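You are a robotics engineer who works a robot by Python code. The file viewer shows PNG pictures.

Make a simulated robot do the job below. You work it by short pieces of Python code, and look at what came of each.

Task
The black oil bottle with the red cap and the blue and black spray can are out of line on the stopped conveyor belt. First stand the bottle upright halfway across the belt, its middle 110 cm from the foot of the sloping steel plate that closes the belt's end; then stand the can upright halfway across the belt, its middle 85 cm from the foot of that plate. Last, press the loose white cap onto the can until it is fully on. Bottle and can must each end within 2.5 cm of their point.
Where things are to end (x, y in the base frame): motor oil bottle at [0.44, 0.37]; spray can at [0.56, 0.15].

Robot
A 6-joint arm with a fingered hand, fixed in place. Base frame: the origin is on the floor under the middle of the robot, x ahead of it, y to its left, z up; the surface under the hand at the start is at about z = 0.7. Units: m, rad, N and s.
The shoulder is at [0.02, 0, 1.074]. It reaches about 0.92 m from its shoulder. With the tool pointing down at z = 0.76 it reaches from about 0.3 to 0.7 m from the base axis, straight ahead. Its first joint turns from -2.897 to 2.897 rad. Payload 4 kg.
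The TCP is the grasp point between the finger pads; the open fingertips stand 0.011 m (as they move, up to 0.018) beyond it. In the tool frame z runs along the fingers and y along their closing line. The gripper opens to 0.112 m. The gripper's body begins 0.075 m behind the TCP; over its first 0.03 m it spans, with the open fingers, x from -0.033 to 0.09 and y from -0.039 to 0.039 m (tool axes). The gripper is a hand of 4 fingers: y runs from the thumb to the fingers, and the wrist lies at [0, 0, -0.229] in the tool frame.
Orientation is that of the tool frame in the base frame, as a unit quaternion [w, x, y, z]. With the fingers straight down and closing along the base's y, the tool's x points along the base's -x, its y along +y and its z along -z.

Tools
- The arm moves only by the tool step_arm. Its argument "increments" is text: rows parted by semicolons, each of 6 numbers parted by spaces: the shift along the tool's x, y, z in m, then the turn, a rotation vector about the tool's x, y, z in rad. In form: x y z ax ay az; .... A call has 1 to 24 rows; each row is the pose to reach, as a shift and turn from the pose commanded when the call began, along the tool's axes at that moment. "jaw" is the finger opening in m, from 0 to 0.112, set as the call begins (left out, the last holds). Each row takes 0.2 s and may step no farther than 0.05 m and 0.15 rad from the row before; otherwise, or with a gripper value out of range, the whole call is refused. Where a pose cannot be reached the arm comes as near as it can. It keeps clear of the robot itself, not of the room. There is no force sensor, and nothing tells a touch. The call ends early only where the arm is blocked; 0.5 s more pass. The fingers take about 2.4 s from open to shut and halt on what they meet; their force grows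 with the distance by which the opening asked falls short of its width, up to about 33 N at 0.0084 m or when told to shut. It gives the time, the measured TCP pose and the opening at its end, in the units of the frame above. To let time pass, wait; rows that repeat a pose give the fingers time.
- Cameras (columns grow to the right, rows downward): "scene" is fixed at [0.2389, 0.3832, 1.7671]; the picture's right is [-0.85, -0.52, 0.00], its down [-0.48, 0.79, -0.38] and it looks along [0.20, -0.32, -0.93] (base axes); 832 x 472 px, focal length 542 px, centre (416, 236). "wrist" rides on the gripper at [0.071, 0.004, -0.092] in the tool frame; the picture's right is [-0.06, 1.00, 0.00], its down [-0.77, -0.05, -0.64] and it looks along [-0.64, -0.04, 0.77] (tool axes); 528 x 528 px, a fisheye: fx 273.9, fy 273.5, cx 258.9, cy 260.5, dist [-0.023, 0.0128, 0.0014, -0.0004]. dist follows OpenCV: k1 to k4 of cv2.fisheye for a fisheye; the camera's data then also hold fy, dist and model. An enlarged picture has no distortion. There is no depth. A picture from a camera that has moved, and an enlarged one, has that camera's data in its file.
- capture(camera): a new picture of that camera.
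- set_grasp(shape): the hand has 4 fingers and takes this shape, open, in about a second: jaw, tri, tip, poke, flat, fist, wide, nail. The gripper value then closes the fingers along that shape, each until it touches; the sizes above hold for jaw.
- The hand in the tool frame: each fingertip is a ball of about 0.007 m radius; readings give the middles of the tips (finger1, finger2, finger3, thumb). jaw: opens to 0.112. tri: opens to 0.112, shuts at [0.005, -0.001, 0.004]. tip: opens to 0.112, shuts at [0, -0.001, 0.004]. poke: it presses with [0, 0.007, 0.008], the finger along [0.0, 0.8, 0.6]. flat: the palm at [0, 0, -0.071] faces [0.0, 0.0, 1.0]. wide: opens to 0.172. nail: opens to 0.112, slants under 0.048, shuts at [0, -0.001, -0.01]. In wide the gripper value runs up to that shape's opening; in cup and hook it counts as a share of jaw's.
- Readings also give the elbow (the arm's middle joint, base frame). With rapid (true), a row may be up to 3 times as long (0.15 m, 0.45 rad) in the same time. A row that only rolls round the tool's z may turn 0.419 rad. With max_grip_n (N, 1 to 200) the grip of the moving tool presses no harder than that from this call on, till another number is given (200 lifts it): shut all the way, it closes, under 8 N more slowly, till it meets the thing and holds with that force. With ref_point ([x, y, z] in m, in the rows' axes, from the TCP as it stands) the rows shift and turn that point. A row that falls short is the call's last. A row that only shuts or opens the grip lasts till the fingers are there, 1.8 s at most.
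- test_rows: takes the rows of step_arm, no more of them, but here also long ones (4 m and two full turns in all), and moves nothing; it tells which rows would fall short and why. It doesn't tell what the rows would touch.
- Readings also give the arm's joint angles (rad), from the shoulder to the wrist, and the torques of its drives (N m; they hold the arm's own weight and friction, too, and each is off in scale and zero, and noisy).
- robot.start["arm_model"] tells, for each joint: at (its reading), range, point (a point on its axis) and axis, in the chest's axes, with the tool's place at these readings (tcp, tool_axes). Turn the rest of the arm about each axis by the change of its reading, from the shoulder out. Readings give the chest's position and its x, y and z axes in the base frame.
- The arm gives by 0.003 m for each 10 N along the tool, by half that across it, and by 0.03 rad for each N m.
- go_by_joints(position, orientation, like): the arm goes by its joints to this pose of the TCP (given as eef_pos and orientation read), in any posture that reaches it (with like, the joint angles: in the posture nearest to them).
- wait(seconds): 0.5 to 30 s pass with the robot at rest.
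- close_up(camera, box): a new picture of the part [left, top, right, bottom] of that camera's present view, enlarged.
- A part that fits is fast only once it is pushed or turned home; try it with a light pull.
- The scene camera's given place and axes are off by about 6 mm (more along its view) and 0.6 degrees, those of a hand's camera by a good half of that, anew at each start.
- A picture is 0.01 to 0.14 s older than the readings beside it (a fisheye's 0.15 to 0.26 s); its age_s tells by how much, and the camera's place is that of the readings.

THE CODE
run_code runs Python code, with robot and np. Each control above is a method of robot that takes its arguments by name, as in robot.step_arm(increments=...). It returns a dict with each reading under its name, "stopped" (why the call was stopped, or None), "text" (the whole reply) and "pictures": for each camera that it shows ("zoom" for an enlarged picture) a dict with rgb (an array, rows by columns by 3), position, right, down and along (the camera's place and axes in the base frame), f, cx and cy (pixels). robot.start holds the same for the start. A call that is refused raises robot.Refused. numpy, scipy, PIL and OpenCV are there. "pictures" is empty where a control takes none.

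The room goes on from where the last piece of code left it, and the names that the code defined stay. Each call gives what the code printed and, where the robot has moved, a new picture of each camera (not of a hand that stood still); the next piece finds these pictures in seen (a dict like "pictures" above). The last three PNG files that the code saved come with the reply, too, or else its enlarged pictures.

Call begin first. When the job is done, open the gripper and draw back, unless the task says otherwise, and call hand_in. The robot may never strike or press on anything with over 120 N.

Request:
begin()

```text
The code runs in /workdir/runs/start0.
t: 0.0
eef_pos: [0.3798, -0.0269, 1.0264]
orientation: [0.0, 0.0, 1.0, 0.001]
width: 0.1121
shape: jaw
fingertips: [[0.0193, 0.0613, 0.0049], [0.0002, 0.0626, 0.0052], [-0.019, 0.0619, 0.0048], [0.0006, -0.0639, 0.0029]]
joint angles: [0.072, 0.229, 0.0, 2.138, 0.0, 0.775, -1.642]
joint torques: [1.68, -11.23, 0.09, -5.73, 0.08, 0.07, -0.06]
elbow: [0.1471, -0.0073, 1.4444]
chest position: [0.0006, 0.0, 1.0734]
chest axes: [[1.0, 0.0, 0.0], [0.0, 1.0, 0.0], [0.0, 0.0, 1.0]]
at 0 s; pictures: scene, wrist
```

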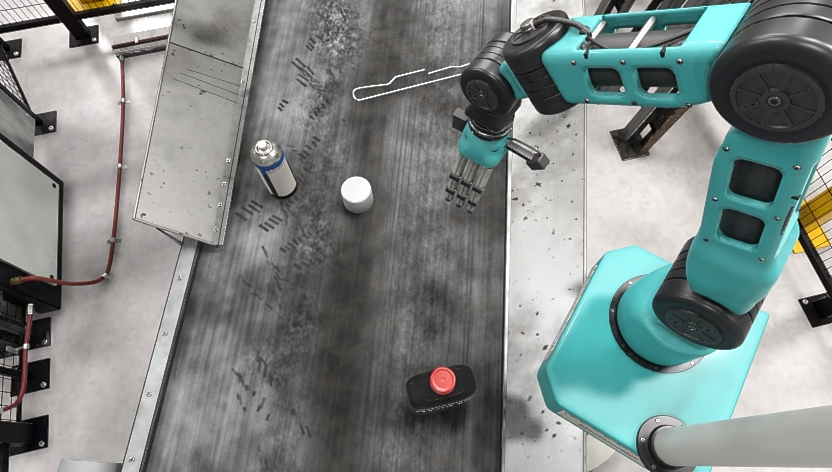

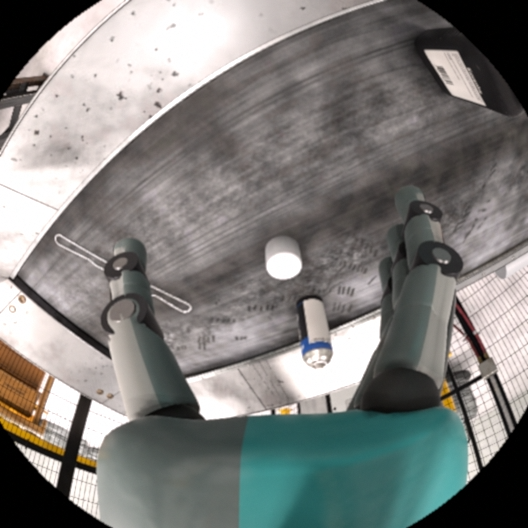

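```python
import numpy as np, json
s=robot.start
for k,v in s.items():
    if k not in('pictures',): print(k, v)
for k,p in s['pictures'].items():
    print(k,{a:(b if a!='rgb' else b.shape) for a,b in p.items()})
from PIL import Image
z1=robot.close_up(camera='scene',box=[230,120,390,240])
Image.fromarray(z1['pictures']['zoom']['rgb']).save('a.png')
z2=robot.close_up(camera='scene',box=[380,340,500,440])
Image.fromarray(z2['pictures']['zoom']['rgb']).save('b.png')
for z in (z1,z2): print({a:(b if a!='rgb' else b.shape) for a,b in z['pictures']['zoom'].items()})
```

```text
stopped None
text t: 0.0
eef_pos: [0.3798, -0.0269, 1.0264]
orientation: [0.0, 0.0, 1.0, 0.001]
width: 0.1121
shape: jaw
fingertips: [[0.0193, 0.0613, 0.0049], [0.0002, 0.0626, 0.0052], [-0.019, 0.0619, 0.0048], [0.0006, -0.0639, 0.0029]]
joint angles: [0.072, 0.229, 0.0, 2.138, 0.0, 0.775, -1.642]
joint torques: [1.68, -11.23, 0.09, -5.73, 0.08, 0.07, -0.06]
elbow: [0.1471, -0.0073, 1.4444]
chest position: [0.0006, 0.0, 1.0734]
chest axes: [[1.0, 0.0, 0.0], [0.0, 1.0, 0.0], [0.0, 0.0, 1.0]]
t 0.0
eef_pos [0.3798, -0.0269, 1.0264]
orientation [0.0, 0.0, 1.0, 0.001]
width 0.1121
shape jaw
fingertips [[0.0193, 0.0613, 0.0049], [0.0002, 0.0626, 0.0052], [-0.019, 0.0619, 0.0048], [0.0006, -0.0639, 0.0029]]
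joint angles [0.072, 0.229, 0.0, 2.138, 0.0, 0.775, -1.642]
joint torques [1.68, -11.23, 0.09, -5.73, 0.08, 0.07, -0.06]
elbow [0.1471, -0.0073, 1.4444]
chest position [0.0006, 0.0, 1.0734]
chest axes [[1.0, 0.0, 0.0], [0.0, 1.0, 0.0], [0.0, 0.0, 1.0]]
arm_model {'at': [0.07191, 0.22846, 0.0, 2.13768, 0.0, 0.77545, -1.6427], 'range': [[-2.86234, 2.86234], [-1.46608, 2.05949], [0.0, 0.0], [0.03491, 2.56563], [-1.46608, 1.46608], [-2.00713, 2.00713], [-3.00197, 3.00197]], 'point': [[0.02, 0.0, -0.1647], [0.02, 0.0, 0.0], [0.0463, -0.0019, 0.1135], [0.1439, -0.0089, 0.3699], [0.3268, -0.0221, 0.2362], [0.381, -0.026, 0.1807], [0.381, -0.026, 0.1107]], 'axis': [[0.0, 0.0, -1.0], [0.0719, 0.9974, 0.0], [0.0, 0.0, 0.0], [0.0719, 0.9974, 0.0], [-0.7123, 0.0513, -0.7], [0.0718, 0.9974, 0.0001], [0.0001, 0.0001, -1.0]], 'slides': [False, False, False, False, False, False, False], 'tcp': [0.381, -0.026, -0.048], 'tool_axes': [[-1.0, 0.0, -0.0001], [0.0, 1.0, 0.0001], [0.0001, 0.0001, -1.0]]}
scene {'position': array([0.2389, 0.3832, 1.7671]), 'right': array([-0.8518, -0.5238,  0.    ]), 'down': array([-0.4847,  0.7882, -0.3793]), 'along': array([ 0.1987, -0.3231, -0.9253]), 'f': 542.3, 'cx': 416.0, 'cy': 236.0, 'age_s': 0.039, 'rgb': (472, 832, 3)}
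wrist {'position': array([ 0.3094, -0.021 ,  1.1187]), 'right': array([ 6.38e-02,  9.98e-01, -8.00e-04]), 'down': array([ 0.7644, -0.0484,  0.643 ]), 'along': array([ 0.6417, -0.0417, -0.7658]), 'f': 273.9, 'cx': 258.9, 'cy': 260.5, 'fy': 273.5, 'dist': array([-0.023 ,  0.0128,  0.0014, -0.0004]), 'model': 'fisheye', 'age_s': 0.198, 'rgb': (528, 528, 3)}
{'position': array([0.2389, 0.3832, 1.7671]), 'right': array([-0.8518, -0.5238,  0.    ]), 'down': array([-0.4847,  0.7882, -0.3793]), 'along': array([ 0.1987, -0.3231, -0.9253]), 'f': 2133.2, 'cx': 832.9, 'cy': 456.3, 'age_s': 0.039, 'rgb': (472, 832, 3)}
{'position': array([0.2389, 0.3832, 1.7671]), 'right': array([-0.8518, -0.5238,  0.    ]), 'down': array([-0.4847,  0.7882, -0.3793]), 'along': array([ 0.1987, -0.3231, -0.9253]), 'f': 2559.8, 'cx': 302.7, 'cy': -490.9, 'age_s': 0.039, 'rgb': (472, 832, 3)}
at 0 s; pictures: a.png, b.png
```

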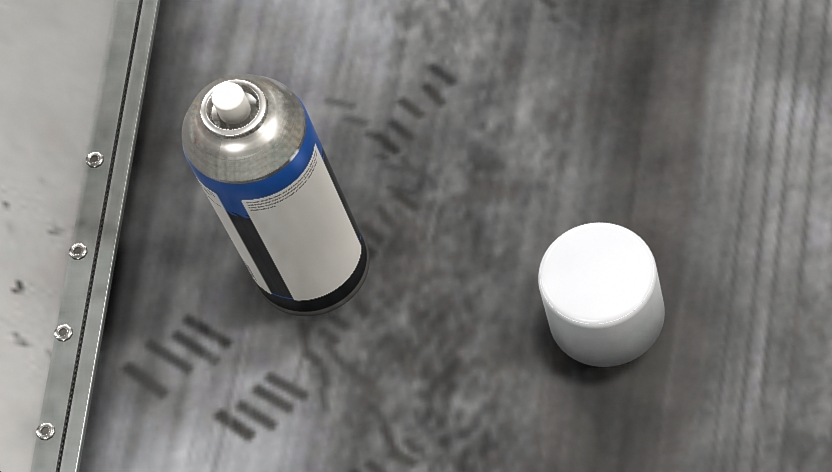

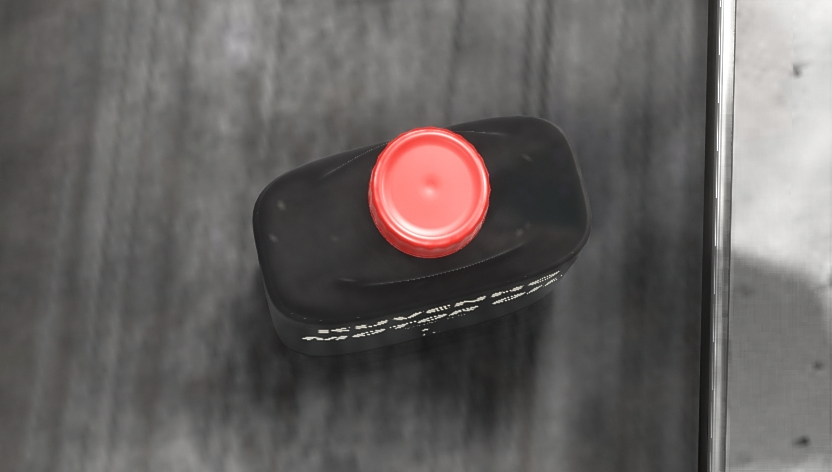

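```python
import cv2
from scipy.spatial.transform import Rotation as Rot
def ray(p,u,v):
    if p.get('model')=='fisheye':
        K=np.array([[p['f'],0,p['cx']],[0,p['fy'],p['cy']],[0,0,1]])
        xd=(u-p['cx'])/p['f']; yd=(v-p['cy'])/p['fy']; rd=np.hypot(xd,yd); th=rd; k=p['dist']
        for i in range(20):
            th=rd/(1+k[0]*th**2+k[1]*th**4+k[2]*th**6+k[3]*th**8)
        d=np.array([np.sin(th)*xd/max(rd,1e-9),np.sin(th)*yd/max(rd,1e-9),np.cos(th)])
    else:
        d=np.array([(u-p['cx'])/p['f'],(v-p['cy'])/p['f'],1])
    d=d[0]*np.array(p['right'])+d[1]*np.array(p['down'])+d[2]*np.array(p['along'])
    return np.array(p['position']),d/np.linalg.norm(d)
def proj(p,X):
    X=np.asarray(X,float)-p['position']
    x=X@np.array(p['right']);y=X@np.array(p['down']);z=X@np.array(p['along'])
    if p.get('model')=='fisheye':
        r=np.hypot(x,y);th=np.arctan2(r,z);k=p['dist']
        rd=th*(1+k[0]*th**2+k[1]*th**4+k[2]*th**6+k[3]*th**8)
        return np.stack([p['cx']+p['f']*rd*x/r,p['cy']+p['fy']*rd*y/r],-1)
    return np.stack([p['cx']+p['f']*x/z,p['cy']+p['f']*y/z],-1)
def onz(p,u,v,z):
    o,d=ray(p,u,v); return o+d*(z-o[2])/d[2]
def tri(*rs):
    A=np.zeros((3,3));b=np.zeros(3)
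    for o,d in rs:
        M=np.eye(3)-np.outer(d,d);A+=M;b+=M@o
    X=np.linalg.solve(A,b)
    return X,[np.linalg.norm(np.cross(X-o,d)) for o,d in rs]
np.set_printoptions(precision=4,suppress=True)
S0=s['pictures']['scene'];W0=s['pictures']['wrist'];Z1=z1['pictures']['zoom'];Z2=z2['pictures']['zoom']
print('cap top',tri(ray(Z1,598,273),ray(W0,284,265)))
print('nozzle',tri(ray(Z1,227,95),ray(W0,320,364)))
print('hanger tip',tri(ray(S0,354,94),ray(W0,190,310)))
for z in (0.7,): 
    print('can base',onz(Z1,313,260,z),'cap base',onz(Z1,607,310,z))
    for uv in [(505,0),(505,250),(505,470),(265,0),(225,245),(140,470)]: print(uv,onz(S0,*uv,z))
for z in (0.85,0.9,0.95):print('bottle cap',onz(Z2,430,187,z))
w=robot.close_up(camera='wrist',box=[240,220,360,380]);Image.fromarray(w['pictures']['zoom']['rgb']).save('a.png'); WZ1=w['pictures']['zoom']
w=robot.close_up(camera='wrist',box=[390,0,528,138]);Image.fromarray(w['pictures']['zoom']['rgb']).save('b.png'); WZ2=w['pictures']['zoom']
print({a:(b if a!='rgb' else b.shape) for a,b in WZ1.items()})
```

```text
cap top (array([0.6183, 0.0047, 0.7612]), [np.float64(0.003718663151326946), np.float64(0.003718663151326908)])
nozzle (array([0.7805, 0.0648, 0.8738]), [np.float64(0.0009643820609292123), np.float64(0.00096438206092927)])
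hanger tip (array([ 0.7693, -0.2063,  0.732 ]), [np.float64(0.0008913804902703299), np.float64(0.0008913804902704438)])
can base [0.7793 0.062  0.7   ] cap base [0.6212 0.0015 0.7   ]
(505, 0) [ 0.6177 -0.6724  0.7   ]
(505, 250) [ 0.2918 -0.0604  0.7   ]
(505, 470) [0.0917 0.3156 0.7   ]
(265, 0) [ 1.1468 -0.3471  0.7   ]
(225, 245) [0.8009 0.2394 0.7   ]
(140, 470) [0.6535 0.6611 0.7   ]
bottle cap [0.2639 0.2577 0.85  ]
bottle cap [0.2626 0.2645 0.9   ]
bottle cap [0.2612 0.2713 0.95  ]
{'position': array([ 0.3094, -0.021 ,  1.1187]), 'right': array([ 0.0638,  0.998 , -0.0008]), 'down': array([ 0.7644, -0.0484,  0.643 ]), 'along': array([ 0.6417, -0.0417, -0.7658]), 'f': 809.3, 'cx': 124.3, 'cy': 126.8, 'age_s': 0.198, 'rgb': (528, 528, 3)}
at 0 s; pictures: a.png, b.png
```

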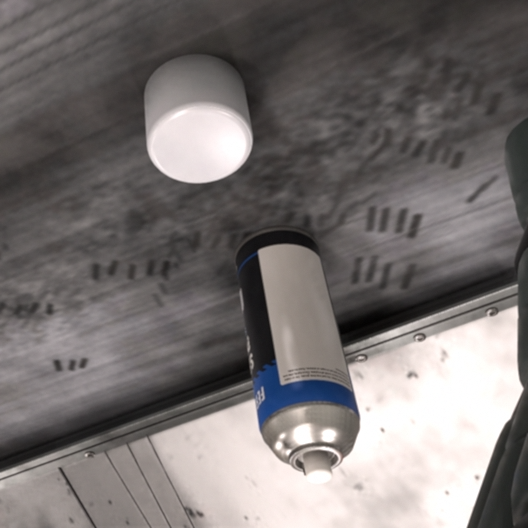

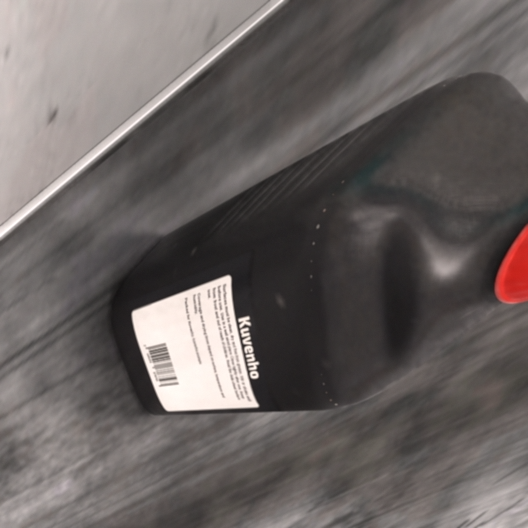

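```python
def q2R(q): return Rot.from_quat([q[1],q[2],q[3],q[0]])
def R2q(R):
    q=R.as_quat(); return [q[3],q[0],q[1],q[2]]
cur={'r':s}
def pose():
    r=cur['r']; return np.array(r['eef_pos']),q2R(r['orientation'])
RD=Rot.from_matrix(np.diag([-1.,1,-1]))
def ori(yaw,tilt=0,roll=0):
    return Rot.from_euler('z',yaw,degrees=True)*Rot.from_euler('y',-tilt,degrees=True)*RD*Rot.from_euler('z',roll,degrees=True)
def mkrows(p,R,step=0.03,astep=0.1,p0=None,R0=None,smooth=True):
    if p0 is None: p0,R0=pose()
    if R is None: R=R0
    d=R0.inv().apply(np.array(p)-p0); a=(R0.inv()*R).as_rotvec()
    n=max(1,int(np.ceil(max(np.linalg.norm(d)/step,np.linalg.norm(a)/astep))))
    return d,a,n
def fmt(rows): return '; '.join(' '.join('%.5f'%x for x in r) for r in rows)
def show(r):
    p=np.array(r['eef_pos']);R=q2R(r['orientation'])
    print('t',r['t'],'pos',p,'z-axis',R.apply([0,0,1]),'y-axis',R.apply([0,1,0]),'w',r['width'],'stopped',r['stopped'])
    print('  q',r['joint angles'],'tau',r['joint torques'])
def move(p,R=None,step=0.03,astep=0.1,v=True,hold=0,**kw):
    while True:
        d,a,n=mkrows(p,R,step,astep)
        m=min(n,24-hold)
        rows=[np.r_[d,a]*(i+1)/n for i in range(m)]
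        if m==n: rows+= [rows[-1]]*hold
        r=robot.step_arm(increments=fmt(rows),**kw);cur['r']=r
        if m==n or r['stopped']: break
    if v: show(r)
    return r
def test(p,R):
    d,a,n=mkrows(p,R)
    print(robot.test_rows(increments=fmt([np.r_[d,a]]))['text'])
def grip(w,n=1,**kw):
    r=robot.step_arm(increments=fmt([np.zeros(6)]*n),jaw=w,**kw);cur['r']=r;show(r);print('  tips',r['fingertips']);return r
def cap(cam):
    return robot.capture(camera=cam)['pictures'][cam]
def zoom(cam,box,fn=None):
    z=robot.close_up(camera=cam,box=[int(b) for b in box])['pictures']['zoom']
    if fn: Image.fromarray(z['rgb']).save(fn)
    return z
test([0.263,0.27,1.06],ori(45))
test([0.263,0.27,0.86],ori(45))
test([0.44,0.37,0.86],ori(45))
test([0.78,0.063,0.80],ori(5,45))
test([0.78,0.063,0.80],ori(5,30))
r=move([0.38,-0.027,1.07],ori(0))
r=move([0.263,0.27,1.07],ori(45))
```

```text
every row is in reach
fingertips at the last pose, as now bent (base frame): [[0.207, 0.301, 1.054], [0.22, 0.315, 1.054], [0.234, 0.328, 1.054], [0.309, 0.226, 1.056]]
every row is in reach
fingertips at the last pose, as now bent (base frame): [[0.207, 0.301, 0.854], [0.22, 0.314, 0.854], [0.234, 0.328, 0.854], [0.309, 0.225, 0.856]]
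every row is in reach
fingertips at the last pose, as now bent (base frame): [[0.384, 0.401, 0.854], [0.397, 0.414, 0.854], [0.411, 0.428, 0.854], [0.486, 0.325, 0.856]]
every row is in reach
fingertips at the last pose, as now bent (base frame): [[0.766, 0.124, 0.783], [0.779, 0.126, 0.796], [0.793, 0.127, 0.809], [0.789, 0.0, 0.798]]
every row is in reach
fingertips at the last pose, as now bent (base frame): [[0.762, 0.124, 0.786], [0.778, 0.126, 0.795], [0.795, 0.127, 0.805], [0.788, 0.0, 0.797]]
t 0.9 pos [ 0.3823 -0.0246  1.0725] z-axis [ 0.     0.002 -1.   ] y-axis [0.    1.    0.002] w 0.1121 stopped None
  q [0.07, 0.161, 0.0, 2.051, 0.0, 0.929, -1.641] tau [1.87, -10.04, 0.1, -6.15, 0.03, 0.05, -0.09]
t 3.6 pos [0.2647 0.27   1.0662] z-axis [ 0.0023 -0.0055 -1.    ] y-axis [-0.7061  0.708  -0.0055] w 0.1121 stopped None
  q [-0.84, 0.173, 0.0, 2.056, 0.007, 0.916, -1.522] tau [1.24, -9.86, 0.14, -6.32, 0.02, 0.13, -0.03]
at 4 s; pictures: scene, wrist
```

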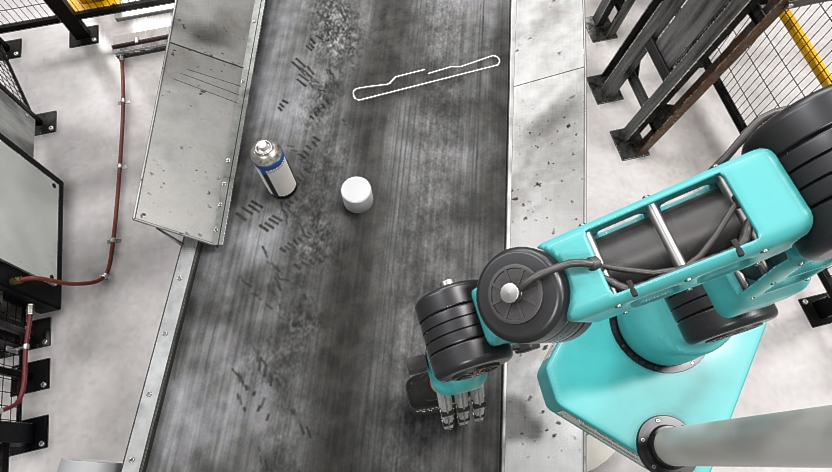

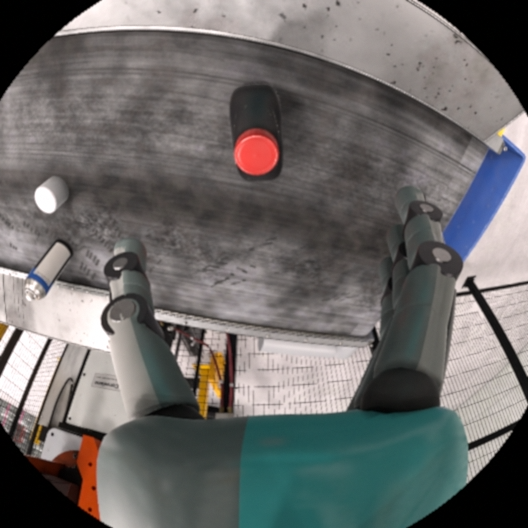

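```python
# rebuild the commanded chain
pa,Ra=np.array(s['eef_pos']),q2R(s['orientation'])
pc,Rc=np.array([0.381,-0.026,1.0254]),RD
def chain(pc,Rc,pm,Rm,pt,Rt):
    return pc+Rc.apply(Rm.inv().apply(np.array(pt)-pm)), Rc*(Rm.inv()*Rt)
pc,Rc=chain(pc,Rc,pa,Ra,[0.38,-0.027,1.07],ori(0)); print(pc,Rc.apply([0,0,1]))
Rm=Rot.from_matrix(np.array([[-1,0,0],[0,1,0.002],[0,0.002,-1]]))
pc,Rc=chain(pc,Rc,np.array([0.3823,-0.0246,1.0725]),Rm,[0.263,0.27,1.07],ori(45)); print(pc,Rc.apply([0,0,1]),Rc.apply([0,1,0]))
AM=s['arm_model']
def fk(q):
    p=np.array(AM['tcp']);R=Rot.from_matrix(np.array(AM['tool_axes']).T)
    for i in range(6,-1,-1):
        ax=np.array(AM['axis'][i])
        if np.linalg.norm(ax)<.5: continue
        Ri=Rot.from_rotvec(ax/np.linalg.norm(ax)*(q[i]-AM['at'][i]));c=np.array(AM['point'][i])
        p=c+Ri.apply(p-c);R=Ri*R
    return p+np.array([0,0,1.0734]),R
p,R=fk(r['joint angles']);print('fk',p,R.apply([0,0,1]),R.apply([0,1,0]))
p,R=fk([0.07, 0.161, 0.0, 2.051, 0.0, 0.929, -1.641]);print('fk',p,R.apply([0,0,1]),R.apply([0,1,0]))
W1=seen['wrist'];print({a:(b if a!='rgb' else b.shape) for a,b in W1.items()})
WZ3=zoom('wrist',[200,75,310,185],'a.png')
WZ4=zoom('wrist',[10,160,160,310],'b.png')
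```

```text
[ 0.3812 -0.026   1.069 ] [ 0.    -0.002 -1.   ]
[0.2619 0.2686 1.0653] [ 0.    -0.004 -1.   ] [-0.7071  0.7071 -0.0028]
fk [0.2641 0.2701 1.066 ] [ 0.0009 -0.0053 -1.    ] [-0.7073  0.7069 -0.0043]
fk [ 0.3822 -0.0254  1.0717] [ 0.0007  0.     -1.    ] [-0.0002  1.      0.    ]
{'position': array([0.2106, 0.2243, 1.1591]), 'right': array([-0.6596,  0.7516, -0.0048]), 'down': array([0.576 , 0.5097, 0.6391]), 'along': array([ 0.4827,  0.4188, -0.7692]), 'f': 273.9, 'cx': 258.9, 'cy': 260.5, 'fy': 273.5, 'dist': array([-0.023 ,  0.0128,  0.0014, -0.0004]), 'model': 'fisheye', 'age_s': 0.216, 'rgb': (528, 528, 3)}
at 4 s; pictures: a.png, b.png
```

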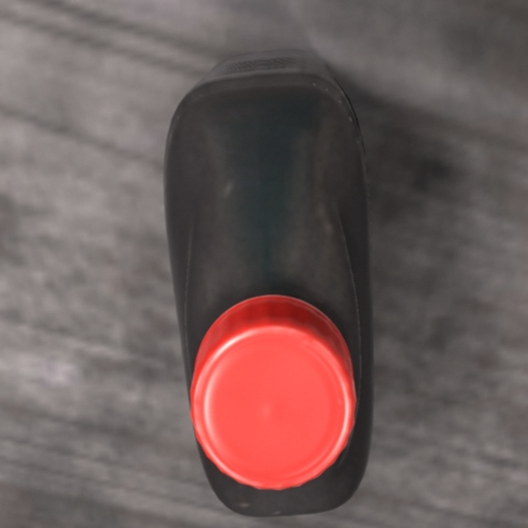

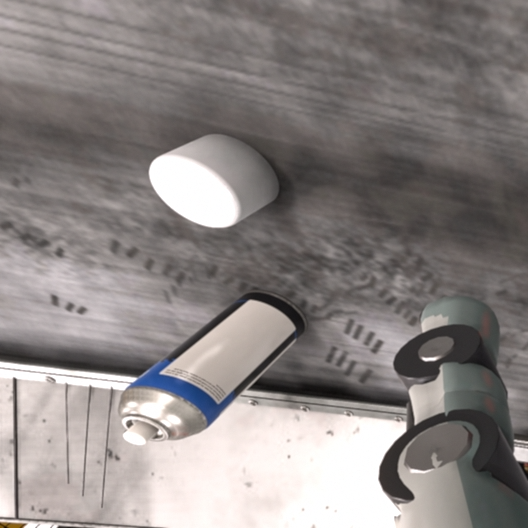

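```python
print('red cap',tri(ray(Z2,430,188),ray(WZ3,268,410)))
print('nozzle',tri(ray(Z1,227,95),ray(WZ1,320,477),ray(WZ4,134,438)))
print('nozzle wrist only',tri(ray(WZ1,320,477),ray(WZ4,134,438)))
print('cap top',tri(ray(Z1,598,273),ray(WZ1,200,145),ray(WZ4,195,190)))
print('cap top wrist',tri(ray(WZ1,200,145),ray(WZ4,195,190)))
def meas(r=None):
    r=r or cur['r']
    p,R=fk(r['joint angles']); return p,R
cmd={}
cmd['p'],cmd['R']=meas()
def pose(): return cmd['p'].copy(),cmd['R']
def resync(): cmd['p'],cmd['R']=meas()
def show(r):
    p=np.array(r['eef_pos']);R=q2R(r['orientation']);pf,Rf=meas(r)
    print('t',r['t'],'pos',p,'fk',pf,'cmd',cmd['p'],'w',r['width'],'stopped',r['stopped'])
    print('  rot err deg (base)',np.degrees((Rf*cmd['R'].inv()).as_rotvec()).round(2),np.degrees((R*cmd['R'].inv()).as_rotvec()).round(2),'q',r['joint angles'],'tau',r['joint torques'])
def move(p,R=None,step=0.03,astep=0.1,v=True,hold=0,**kw):
    if R is None: R=cmd['R']
    while True:
        d,a,n=mkrows(p,R,step,astep)
        m=min(n,24-hold)
        rows=[np.r_[d,a]*(i+1)/n for i in range(m)]
        if m==n: rows+= [rows[-1]]*hold
        r=robot.step_arm(increments=fmt(rows),**kw);cur['r']=r
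        cmd['p']=cmd['p']+cmd['R'].apply(rows[-1][:3]);cmd['R']=cmd['R']*Rot.from_rotvec(rows[-1][3:])
        if r['stopped']: print('STOPPED',r['text']); resync()
        if m==n or r['stopped']: break
    if v: show(r)
    return r
test([0.36,0.16,0.98],ori(45))
r=move([0.36,0.14,1.066],ori(45))
r=move([0.36,0.14,0.97],ori(130))
```

```text
red cap (array([0.2635, 0.2687, 0.9395]), [np.float64(0.0025895265390378395), np.float64(0.002589526539037812)])
nozzle (array([0.7784, 0.0694, 0.8859]), [np.float64(0.004294477160186613), np.float64(0.005577637891969602), np.float64(0.007617614694567208)])
nozzle wrist only (array([0.8088, 0.0693, 0.8728]), [np.float64(0.0005438960333855283), np.float64(0.0005438960333857858)])
cap top (array([0.621 , 0.0078, 0.7617]), [np.float64(0.005445735435379096), np.float64(0.005876581651874312), np.float64(0.005985047292485225)])
cap top wrist (array([0.6409, 0.0042, 0.7445]), [np.float64(0.0002659767626956712), np.float64(0.0002659767626958675)])
every row is in reach
fingertips at the last pose, as now bent (base frame): [[0.3, 0.189, 0.975], [0.314, 0.202, 0.975], [0.327, 0.216, 0.975], [0.403, 0.113, 0.977]]
t 5.3 pos [0.3586 0.1399 1.0665] fk [0.3585 0.1396 1.0655] cmd [0.36  0.14  1.066] w 0.1121 stopped None
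  rot err deg (base) [-0.14  0.08  0.08] [-0.19  0.17  0.18] q [-0.393, 0.178, 0.0, 2.051, 0.003, 0.915, -1.967] tau [1.34, -10.53, 0.08, -6.17, 0.18, -0.01, -0.04]
t 8.0 pos [0.357  0.1406 0.9966] fk [0.3563 0.1414 0.9961] cmd [0.36 0.14 0.97] w 0.1121 stopped None
  rot err deg (base) [  0.07   0.14 -24.91] [  0.05   0.1  -24.89] q [-0.396, 0.288, 0.0, 2.171, -0.003, 0.684, -3.007] tau [1.38, -11.82, 0.1, -5.09, 0.12, 0.06, -0.03]
at 8 s; pictures: scene, wrist
```

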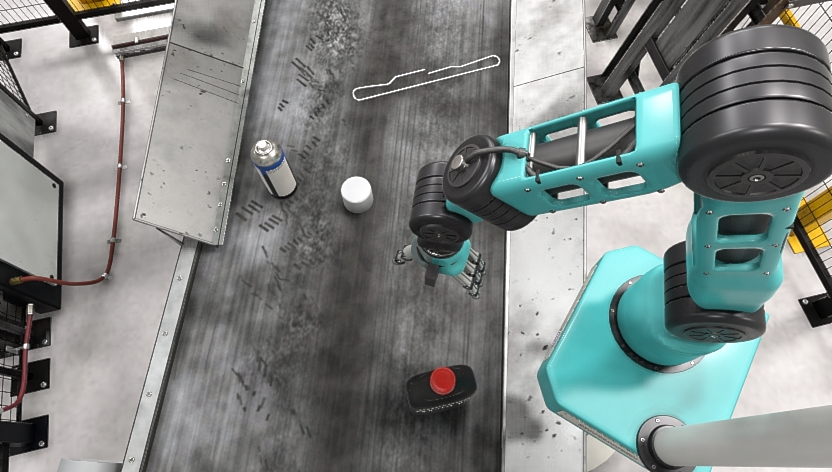

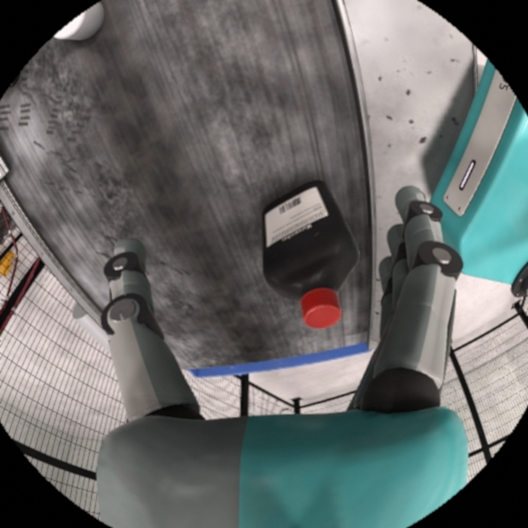

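```python
print(r['text'])
resync()
W2=seen['wrist']
WZ5=zoom('wrist',[230,175,390,335],'a.png')
print({a:(b if a!='rgb' else b.shape) for a,b in WZ5.items()})
```

```text
t: 8.0
eef_pos: [0.357, 0.1406, 0.9966]
orientation: [0.0, 0.794, -0.608, -0.001]
width: 0.1121
shape: jaw
fingertips: [[0.0193, 0.0613, 0.0049], [0.0002, 0.0626, 0.0052], [-0.019, 0.0619, 0.0048], [0.0006, -0.0639, 0.0029]]
joint angles: [-0.396, 0.288, 0.0, 2.171, -0.003, 0.684, -3.007]
joint torques: [1.38, -11.82, 0.1, -5.09, 0.12, 0.06, -0.03]
elbow: [0.1566, 0.0555, 1.4344]
out of reach, approached as far as the arm can: row 12 (row 12: joint 6 at its end (1 is at the shoulder); short by 0.008 m and 0.14 rad)
joints allow a turn about the tool's z of: [5.934, 0.0]
chest position: [0.0006, 0.0, 1.0734]
chest axes: [[1.0, 0.0, 0.0], [0.0, 1.0, 0.0], [0.0, 0.0, 1.0]]
{'position': array([0.3703, 0.0731, 1.0896]), 'right': array([-0.9803, -0.1977,  0.0003]), 'down': array([-0.151 ,  0.7499,  0.6441]), 'along': array([-0.1276,  0.6313, -0.765 ]), 'f': 799.3, 'cx': 90.7, 'cy': 283.3, 'age_s': 0.197, 'rgb': (528, 528, 3)}
at 8 s; pictures: a.png
```

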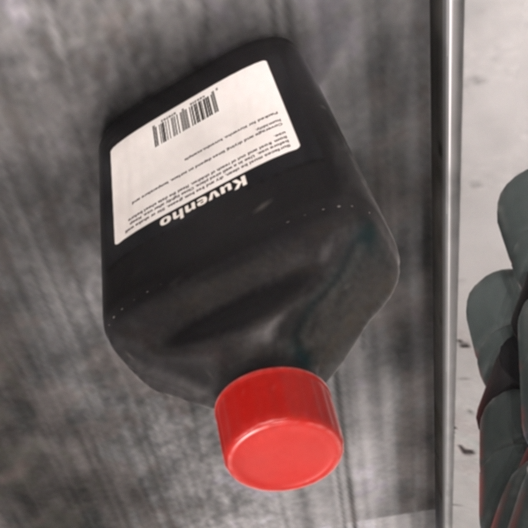

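```python
print('red cap',tri(ray(Z2,430,188),ray(WZ3,268,410),ray(WZ5,284,456)))
print('red cap wrist',tri(ray(WZ3,268,410),ray(WZ5,284,456)))
for a,b in [((132,310),(266,60)),((231,275),(301,148)),((259,407),(115,245)),((165,411),(111,150))]:
    print(tri(ray(WZ2,*a),ray(WZ5,*b)))
# cap diameter
for z in (0.93,0.94):
    print(np.linalg.norm(onz(WZ3,192,405,z)-onz(WZ3,356,405,z)), np.linalg.norm(onz(Z2,369,192,z)-onz(Z2,491,192,z)))
for z in (0.85,0.87):
    print([onz(Z2,*uv,z) for uv in [(255,205),(272,305),(590,235),(560,125)]])
    print(onz(WZ3,165,170,z),onz(WZ3,367,170,z))
```

```text
red cap (array([0.2655, 0.2688, 0.9265]), [np.float64(0.003867929644677719), np.float64(0.0033979569835420127), np.float64(0.0012055612673514968)])
red cap wrist (array([0.2677, 0.2687, 0.9267]), [np.float64(0.0015465959002995333), np.float64(0.0015465959002994808)])
(array([0.2566, 0.2161, 0.7339]), [np.float64(0.0007852221179801647), np.float64(0.0007852221179801956)])
(array([0.258 , 0.2141, 0.8178]), [np.float64(0.00041779794279792206), np.float64(0.00041779794279803015)])
(array([0.3183, 0.2766, 0.8154]), [np.float64(0.0004297693244968795), np.float64(0.0004297693244969611)])
(array([0.3179, 0.2795, 0.7303]), [np.float64(8.310389151091458e-06), np.float64(8.310389151103445e-06)])
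0.037792459161144126 0.038865253699488934
0.03614285378527583 0.03840096922093814
[array([0.3127, 0.2949, 0.85  ]), array([0.2901, 0.3201, 0.85  ]), array([0.2084, 0.2426, 0.85  ]), array([0.2357, 0.2153, 0.85  ])]
[0.2587 0.2228 0.85  ] [0.2227 0.2638 0.85  ]
[array([0.3111, 0.2968, 0.87  ]), array([0.289 , 0.3215, 0.87  ]), array([0.2091, 0.2456, 0.87  ]), array([0.2358, 0.219 , 0.87  ])]
[0.2556 0.2229 0.87  ] [0.2219 0.2612 0.87  ]
at 8 s; pictures: none, as the robot has not moved
```

```python
def move(p,R=None,step=0.03,astep=0.1,v=True,hold=0,**kw):
    if R is None: R=cmd['R']
    while True:
        d,a,n=mkrows(p,R,step,astep)
        m=min(n,24-hold)
        rows=[np.r_[d,a]*(i+1)/n for i in range(m)]
        if m==n: rows+= [rows[-1]]*hold
        r=robot.step_arm(increments=fmt(rows),**kw);cur['r']=r
        cmd['p']=cmd['p']+cmd['R'].apply(rows[-1][:3]);cmd['R']=cmd['R']*Rot.from_rotvec(rows[-1][3:])
        if r['stopped'] or 'out of reach' in r['text'] or 'short by' in r['text']:
            print('STOPPED',r['text']); resync(); raise RuntimeError('stopped')
        if m==n: break
    if v: show(r)
    return r
r=move([0.356,0.141,1.02],ori(45))
r=move([0.266,0.269,1.02],ori(45),jaw=0.08)
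r=move([0.266,0.269,0.955],ori(45),step=0.02)
WZ6=zoom('wrist',[130,130,400,400],'a.png')
```

```text
t 10.6 pos [0.3568 0.1408 1.0198] fk [0.3566 0.1401 1.0192] cmd [0.356 0.141 1.02 ] w 0.1121 stopped None
  rot err deg (base) [ 0.12 -0.05  0.18] [ 0.15 -0.06  0.18] q [-0.393, 0.244, 0.0, 2.14, -0.002, 0.756, -1.965] tau [1.18, -11.86, 0.13, -5.7, 0.05, 0.17, -0.03]
t 12.3 pos [0.2678 0.2675 1.019 ] fk [0.2681 0.2673 1.0187] cmd [0.266 0.269 1.02 ] w 0.0795 stopped None
  rot err deg (base) [ 0.1  -0.2   0.25] [ 0.04 -0.11  0.28] q [-0.824, 0.244, 0.0, 2.142, 0.002, 0.752, -1.538] tau [2.2, -11.27, 0.22, -5.82, 0.04, 0.03, -0.08]
t 13.5 pos [0.2661 0.2663 0.9547] fk [0.267  0.2668 0.9537] cmd [0.266 0.269 0.955] w 0.08 stopped None
  rot err deg (base) [ 0.12 -0.1   0.33] [0.   0.   0.28] q [-0.824, 0.372, 0.0, 2.229, 0.0, 0.538, -1.538] tau [1.73, -13.54, 0.15, -4.52, 0.07, 0.06, -0.05]
at 14 s; pictures: scene, wrist, a.png
```

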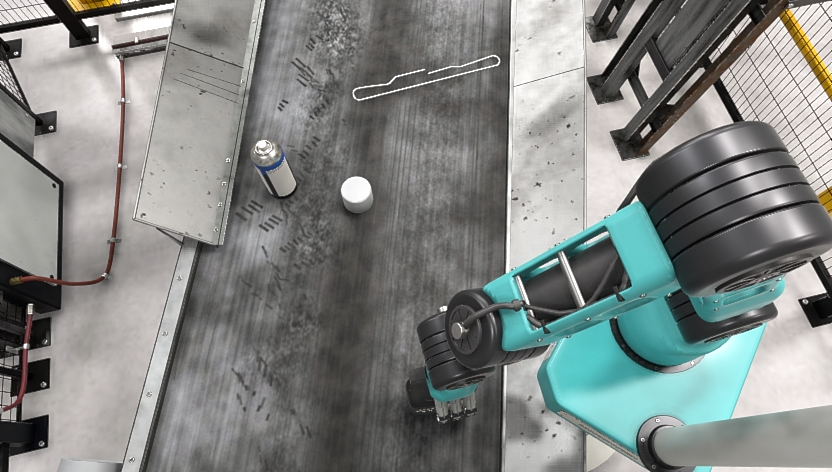

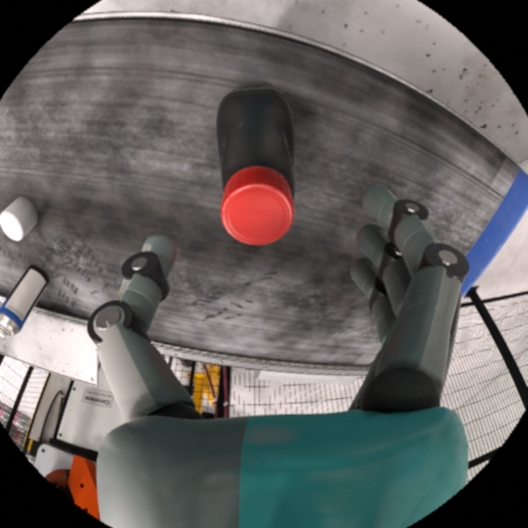

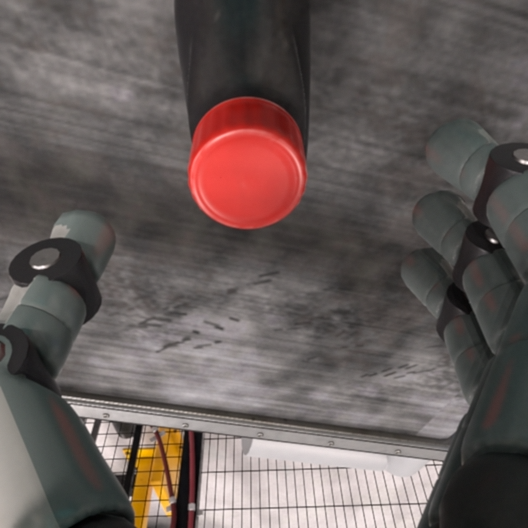

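```python
def toolcam(P,r=None):
    r=r or cur['r'];p=np.array(r['eef_pos']);R=q2R(r['orientation'])
    Q=dict(P)
    Q['position']=R.inv().apply(P['position']-p)
    for k in('right','down','along'):Q[k]=R.inv().apply(P[k])
    return Q
def circ(c,rad,n=60,ax=None):
    t=np.linspace(0,2*np.pi,n); return np.array(c)+rad*np.c_[np.cos(t),np.sin(t),0*t]
def draw(P,polys=[],pts=[],fn='a.png',sc=1):
    im=np.ascontiguousarray(P['rgb'].copy())
    if sc!=1: im=cv2.resize(im,None,fx=sc,fy=sc,interpolation=cv2.INTER_CUBIC)
    cols=[(0,255,0),(255,255,0),(0,255,255),(255,0,255),(255,128,0)]
    for i,X in enumerate(polys):
        uv=(proj(P,X)+.5)*sc-.5; cv2.polylines(im,[np.round(uv*16).astype(np.int32)],False,cols[i%5],1,cv2.LINE_AA,4)
    for X in pts:
        uv=(proj(P,X)+.5)*sc-.5; cv2.drawMarker(im,tuple(int(round(a)) for a in uv),(255,0,0),cv2.MARKER_CROSS,9,1)
    Image.fromarray(im).save(fn)
T=toolcam(WZ6);print(T['position'],T['right'],T['along'],r['fingertips'])
def ball(P,c,rad):
    c=np.array(c);d=c-P['position'];d/=np.linalg.norm(d);a=np.cross(d,[0.3,0.5,0.8]);a/=np.linalg.norm(a);b=np.cross(d,a)
    t=np.linspace(0,2*np.pi,40);return c+rad*(np.outer(np.cos(t),a)+np.outer(np.sin(t),b))
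draw(T,[ball(T,c,0.007) for c in r['fingertips']],r['fingertips'],sc=2)
print(tri(ray(WZ3,268,410),ray(WZ5,284,456),ray(WZ6,247,180)))
print(onz(T,247,180,0.028))
```

```text
[ 0.0696  0.0047 -0.093 ] [-0.0635  0.998   0.0009] [-0.6427 -0.0415  0.765 ] [[0.0186, 0.0461, 0.0041], [-0.0003, 0.0478, 0.0042], [-0.0198, 0.0473, 0.0042], [0.0004, -0.0484, 0.0032]]
(array([0.2678, 0.2681, 0.9268]), [np.float64(0.0019529065831368438), np.float64(0.0012506933911321369), np.float64(0.0009636663167301897)])
[-0.0017 -0.0006  0.028 ]
at 14 s; pictures: a.png
```

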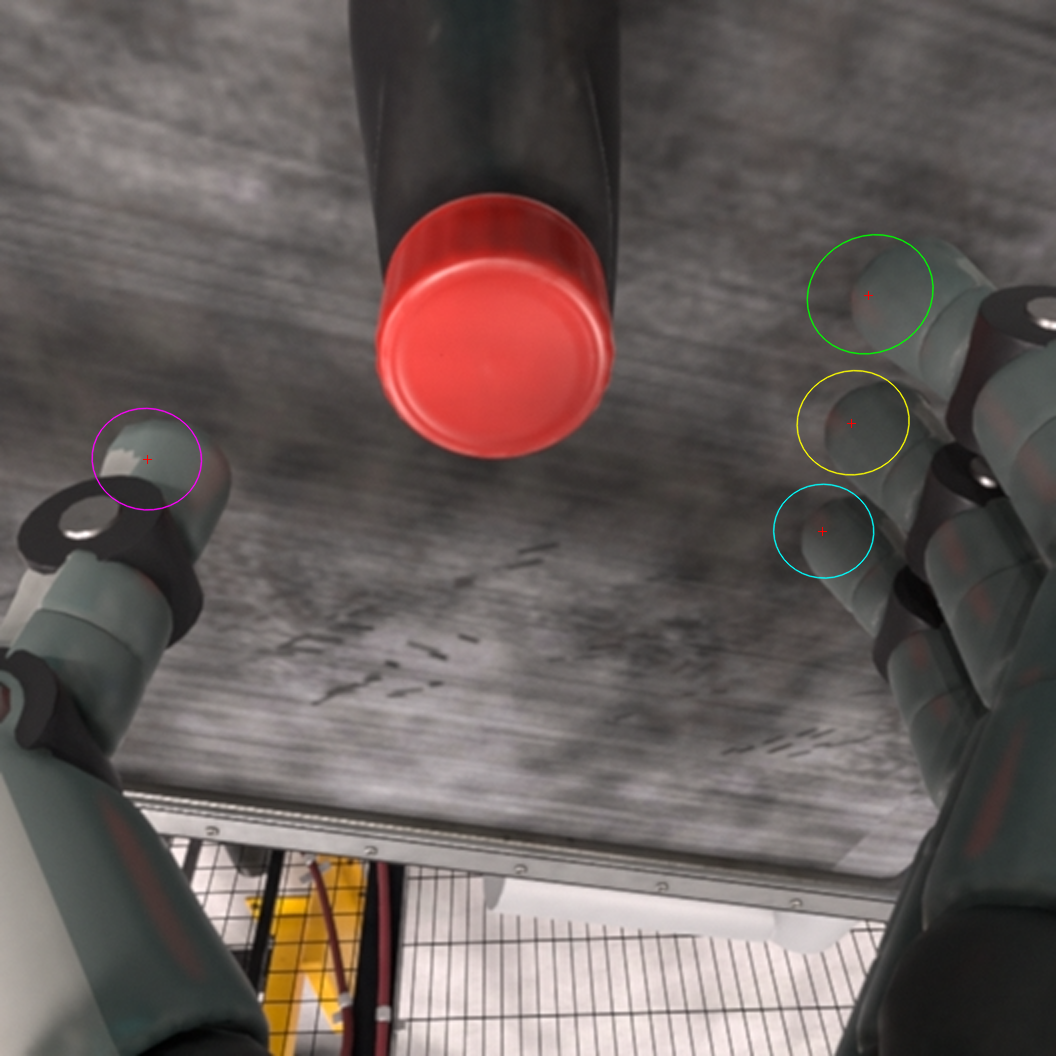

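```python
views=[(W0,s),(seen['wrist'],r)]
r=move([0.2685,0.2665,0.95],ori(45),step=0.01,v=False)
r=move([0.2685,0.2665,0.918],ori(45),step=0.01)
WZ7=zoom('wrist',[130,130,400,400])
T=toolcam(WZ7);print(T['position'])
draw(T,[ball(T,c,0.007) for c in r['fingertips']]+[circ([0,0,-0.009],0.0195),circ([0,0,0.013],0.0195)],r['fingertips'],sc=2)
```

```text
t 15.4 pos [0.2686 0.2646 0.9182] fk [0.2688 0.2651 0.9175] cmd [0.2685 0.2665 0.918 ] w 0.08 stopped None
  rot err deg (base) [ 0.12 -0.1   0.33] [ 0.15 -0.06  0.28] q [-0.817, 0.457, 0.0, 2.26, 0.0, 0.422, -1.545] tau [1.26, -13.88, 0.14, -3.86, 0.09, 0.01, -0.02]
[ 0.0702  0.0048 -0.0933]
at 15 s; pictures: scene, wrist, a.png
```

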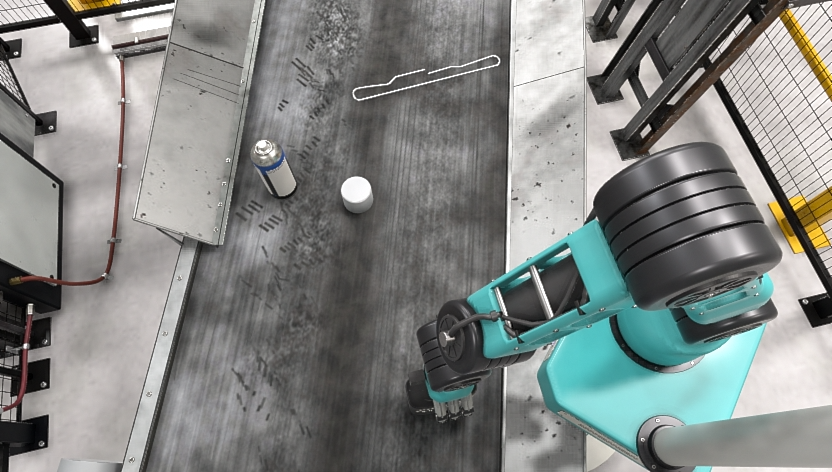

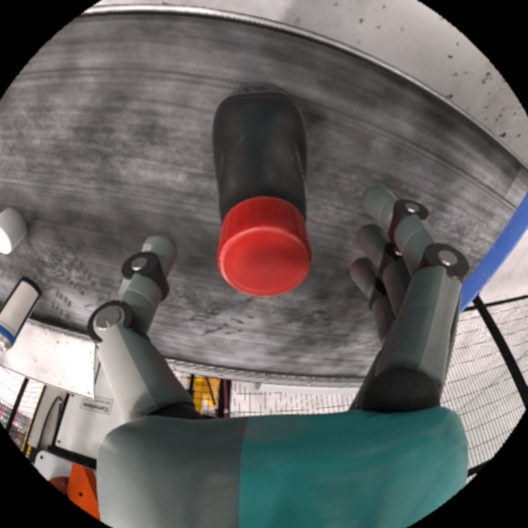

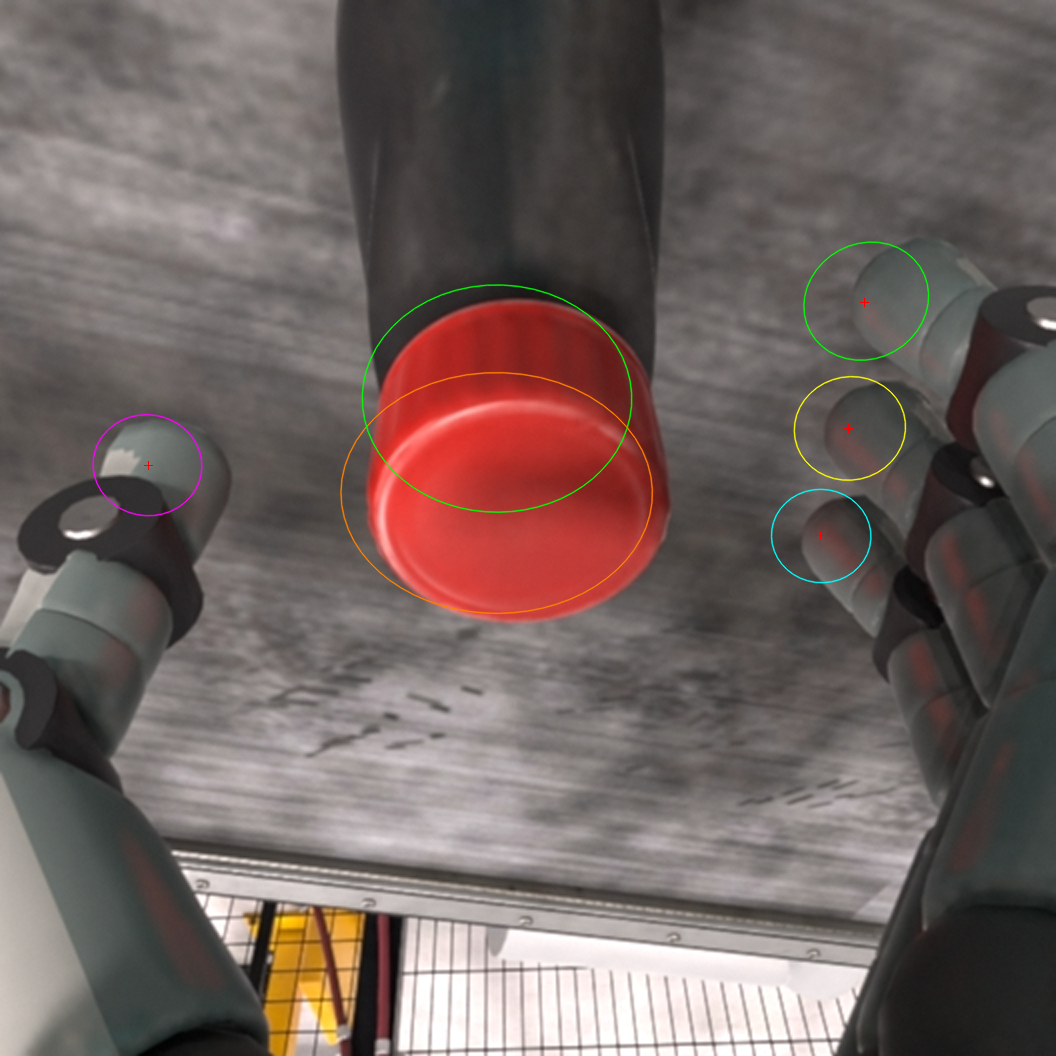

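```python
r=grip(0.0,n=1)
r=grip(0.0,n=3)
WZ7=zoom('wrist',[130,130,400,400],'a.png')
```

```text
t 18.1 pos [0.2691 0.2645 0.9195] fk [0.2687 0.2648 0.9178] cmd [0.2685 0.2665 0.918 ] w 0.0303 stopped None
  rot err deg (base) [0.15 0.02 0.32] [ 0.15 -0.06  0.28] q [-0.815, 0.456, 0.0, 2.26, -0.002, 0.424, -1.546] tau [1.52, -13.84, 0.07, -3.8, 0.28, 0.13, -0.02]
  tips [[0.019, 0.0144, 0.0049], [0.0, 0.024, 0.0059], [-0.0187, 0.0174, 0.0054], [0.0004, -0.028, 0.0029]]
t 18.9 pos [0.2689 0.2646 0.9176] fk [0.2691 0.2652 0.9175] cmd [0.2685 0.2665 0.918 ] w 0.0285 stopped None
  rot err deg (base) [ 0.23 -0.06  0.32] [ 0.15 -0.06  0.28] q [-0.815, 0.457, 0.0, 2.26, -0.002, 0.421, -1.546] tau [1.77, -15.01, 0.09, -4.18, -0.1, 0.17, -0.08]
  tips [[0.0188, 0.0103, 0.0032], [-0.0002, 0.0229, 0.0042], [-0.0192, 0.0164, 0.004], [0.0001, -0.0249, 0.0023]]
at 19 s; pictures: scene, wrist, a.png
```

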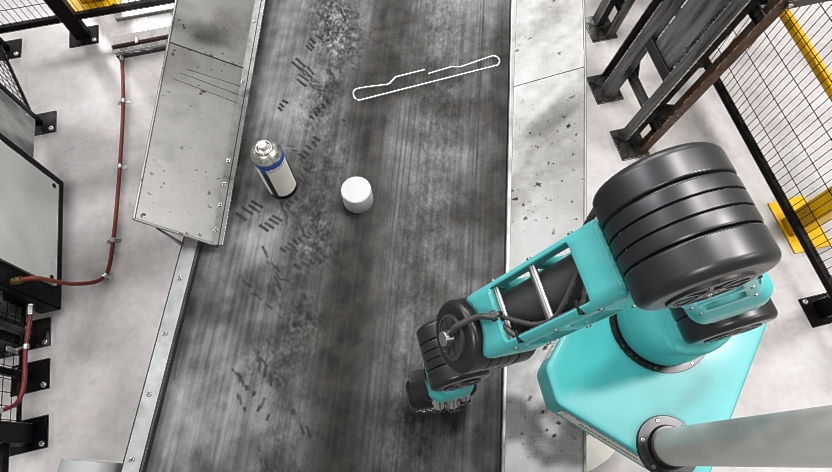

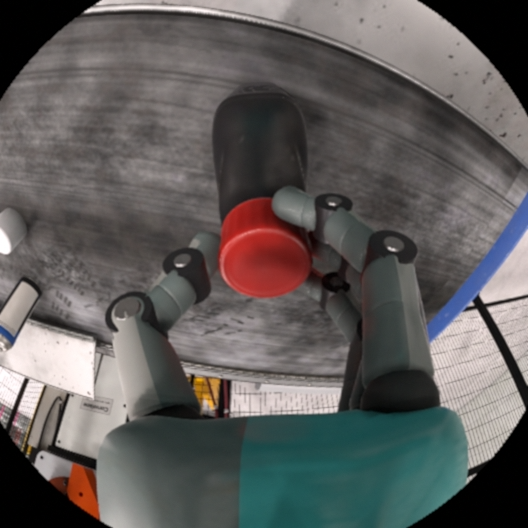

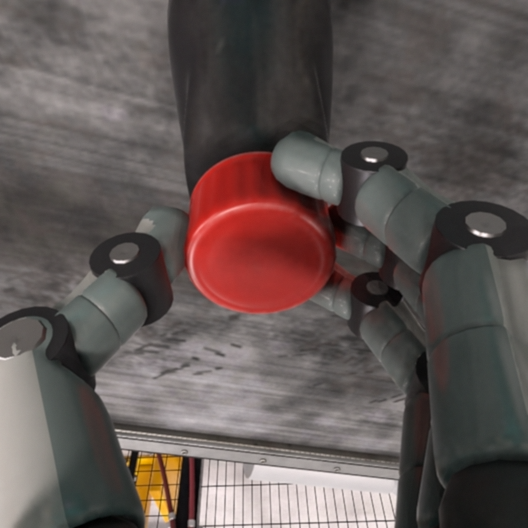

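```python
r=move([0.2685,0.2665,0.938],step=0.005,hold=2);print(r['fingertips'])
WZ8=zoom('wrist',[130,130,400,400],'a.png')
```

```text
t 20.2 pos [0.2693 0.2659 0.9392] fk [0.2693 0.2653 0.9381] cmd [0.2685 0.2665 0.938 ] w 0.0272 stopped None
  rot err deg (base) [ 0.23 -0.07  0.33] [ 0.15 -0.06  0.28] q [-0.815, 0.408, 0.0, 2.243, -0.002, 0.487, -1.546] tau [1.65, -16.13, 0.12, -5.87, 0.07, 0.02, -0.06]
[[0.019, 0.0094, 0.0051], [-0.0002, 0.0229, 0.0042], [-0.0192, 0.0144, 0.0053], [0.0001, -0.0249, 0.0023]]
at 20 s; pictures: scene, wrist, a.png
```

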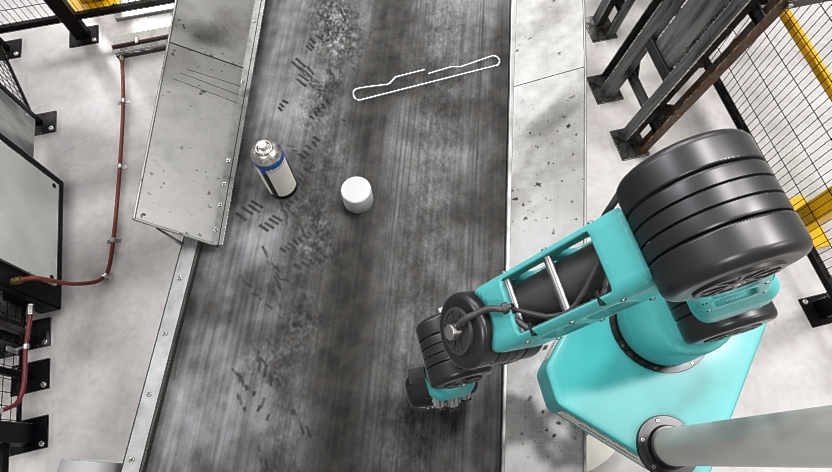

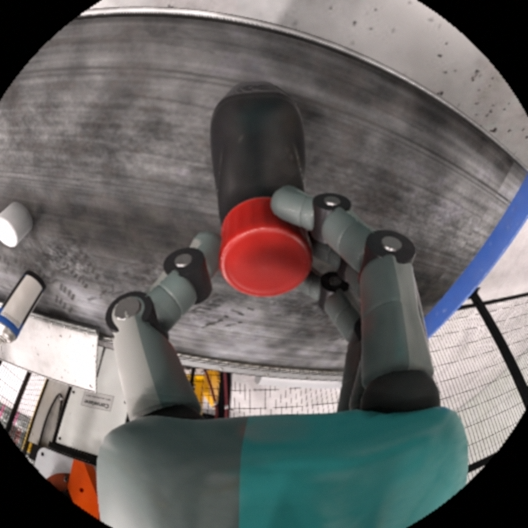

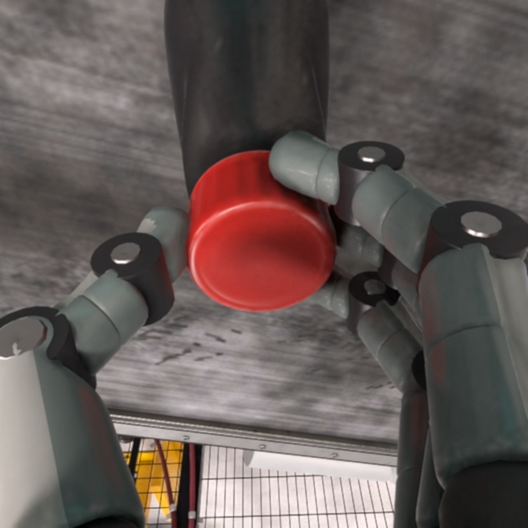

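```python
r=move([0.2685,0.2665,0.945],step=0.005,v=False)
r=move([0.4387,0.3693,0.945],step=0.012,hold=2);print(r['fingertips'])
WZ8=zoom('wrist',[130,60,400,330],'a.png')
```

```text
t 25.1 pos [0.4378 0.3686 0.9462] fk [0.4386 0.3687 0.9453] cmd [0.4387 0.3693 0.945 ] w 0.027 stopped None
  rot err deg (base) [ 0.22 -0.09  0.36] [0.11 0.04 0.28] q [-0.721, 0.763, 0.0, 1.464, -0.003, 0.911, -1.639] tau [1.58, -26.47, 0.06, -8.39, 0.04, -0.06, -0.01]
[[0.019, 0.0094, 0.0051], [-0.0002, 0.0229, 0.0042], [-0.0192, 0.0144, 0.0053], [0.0001, -0.0249, 0.0023]]
at 25 s; pictures: scene, wrist, a.png
```

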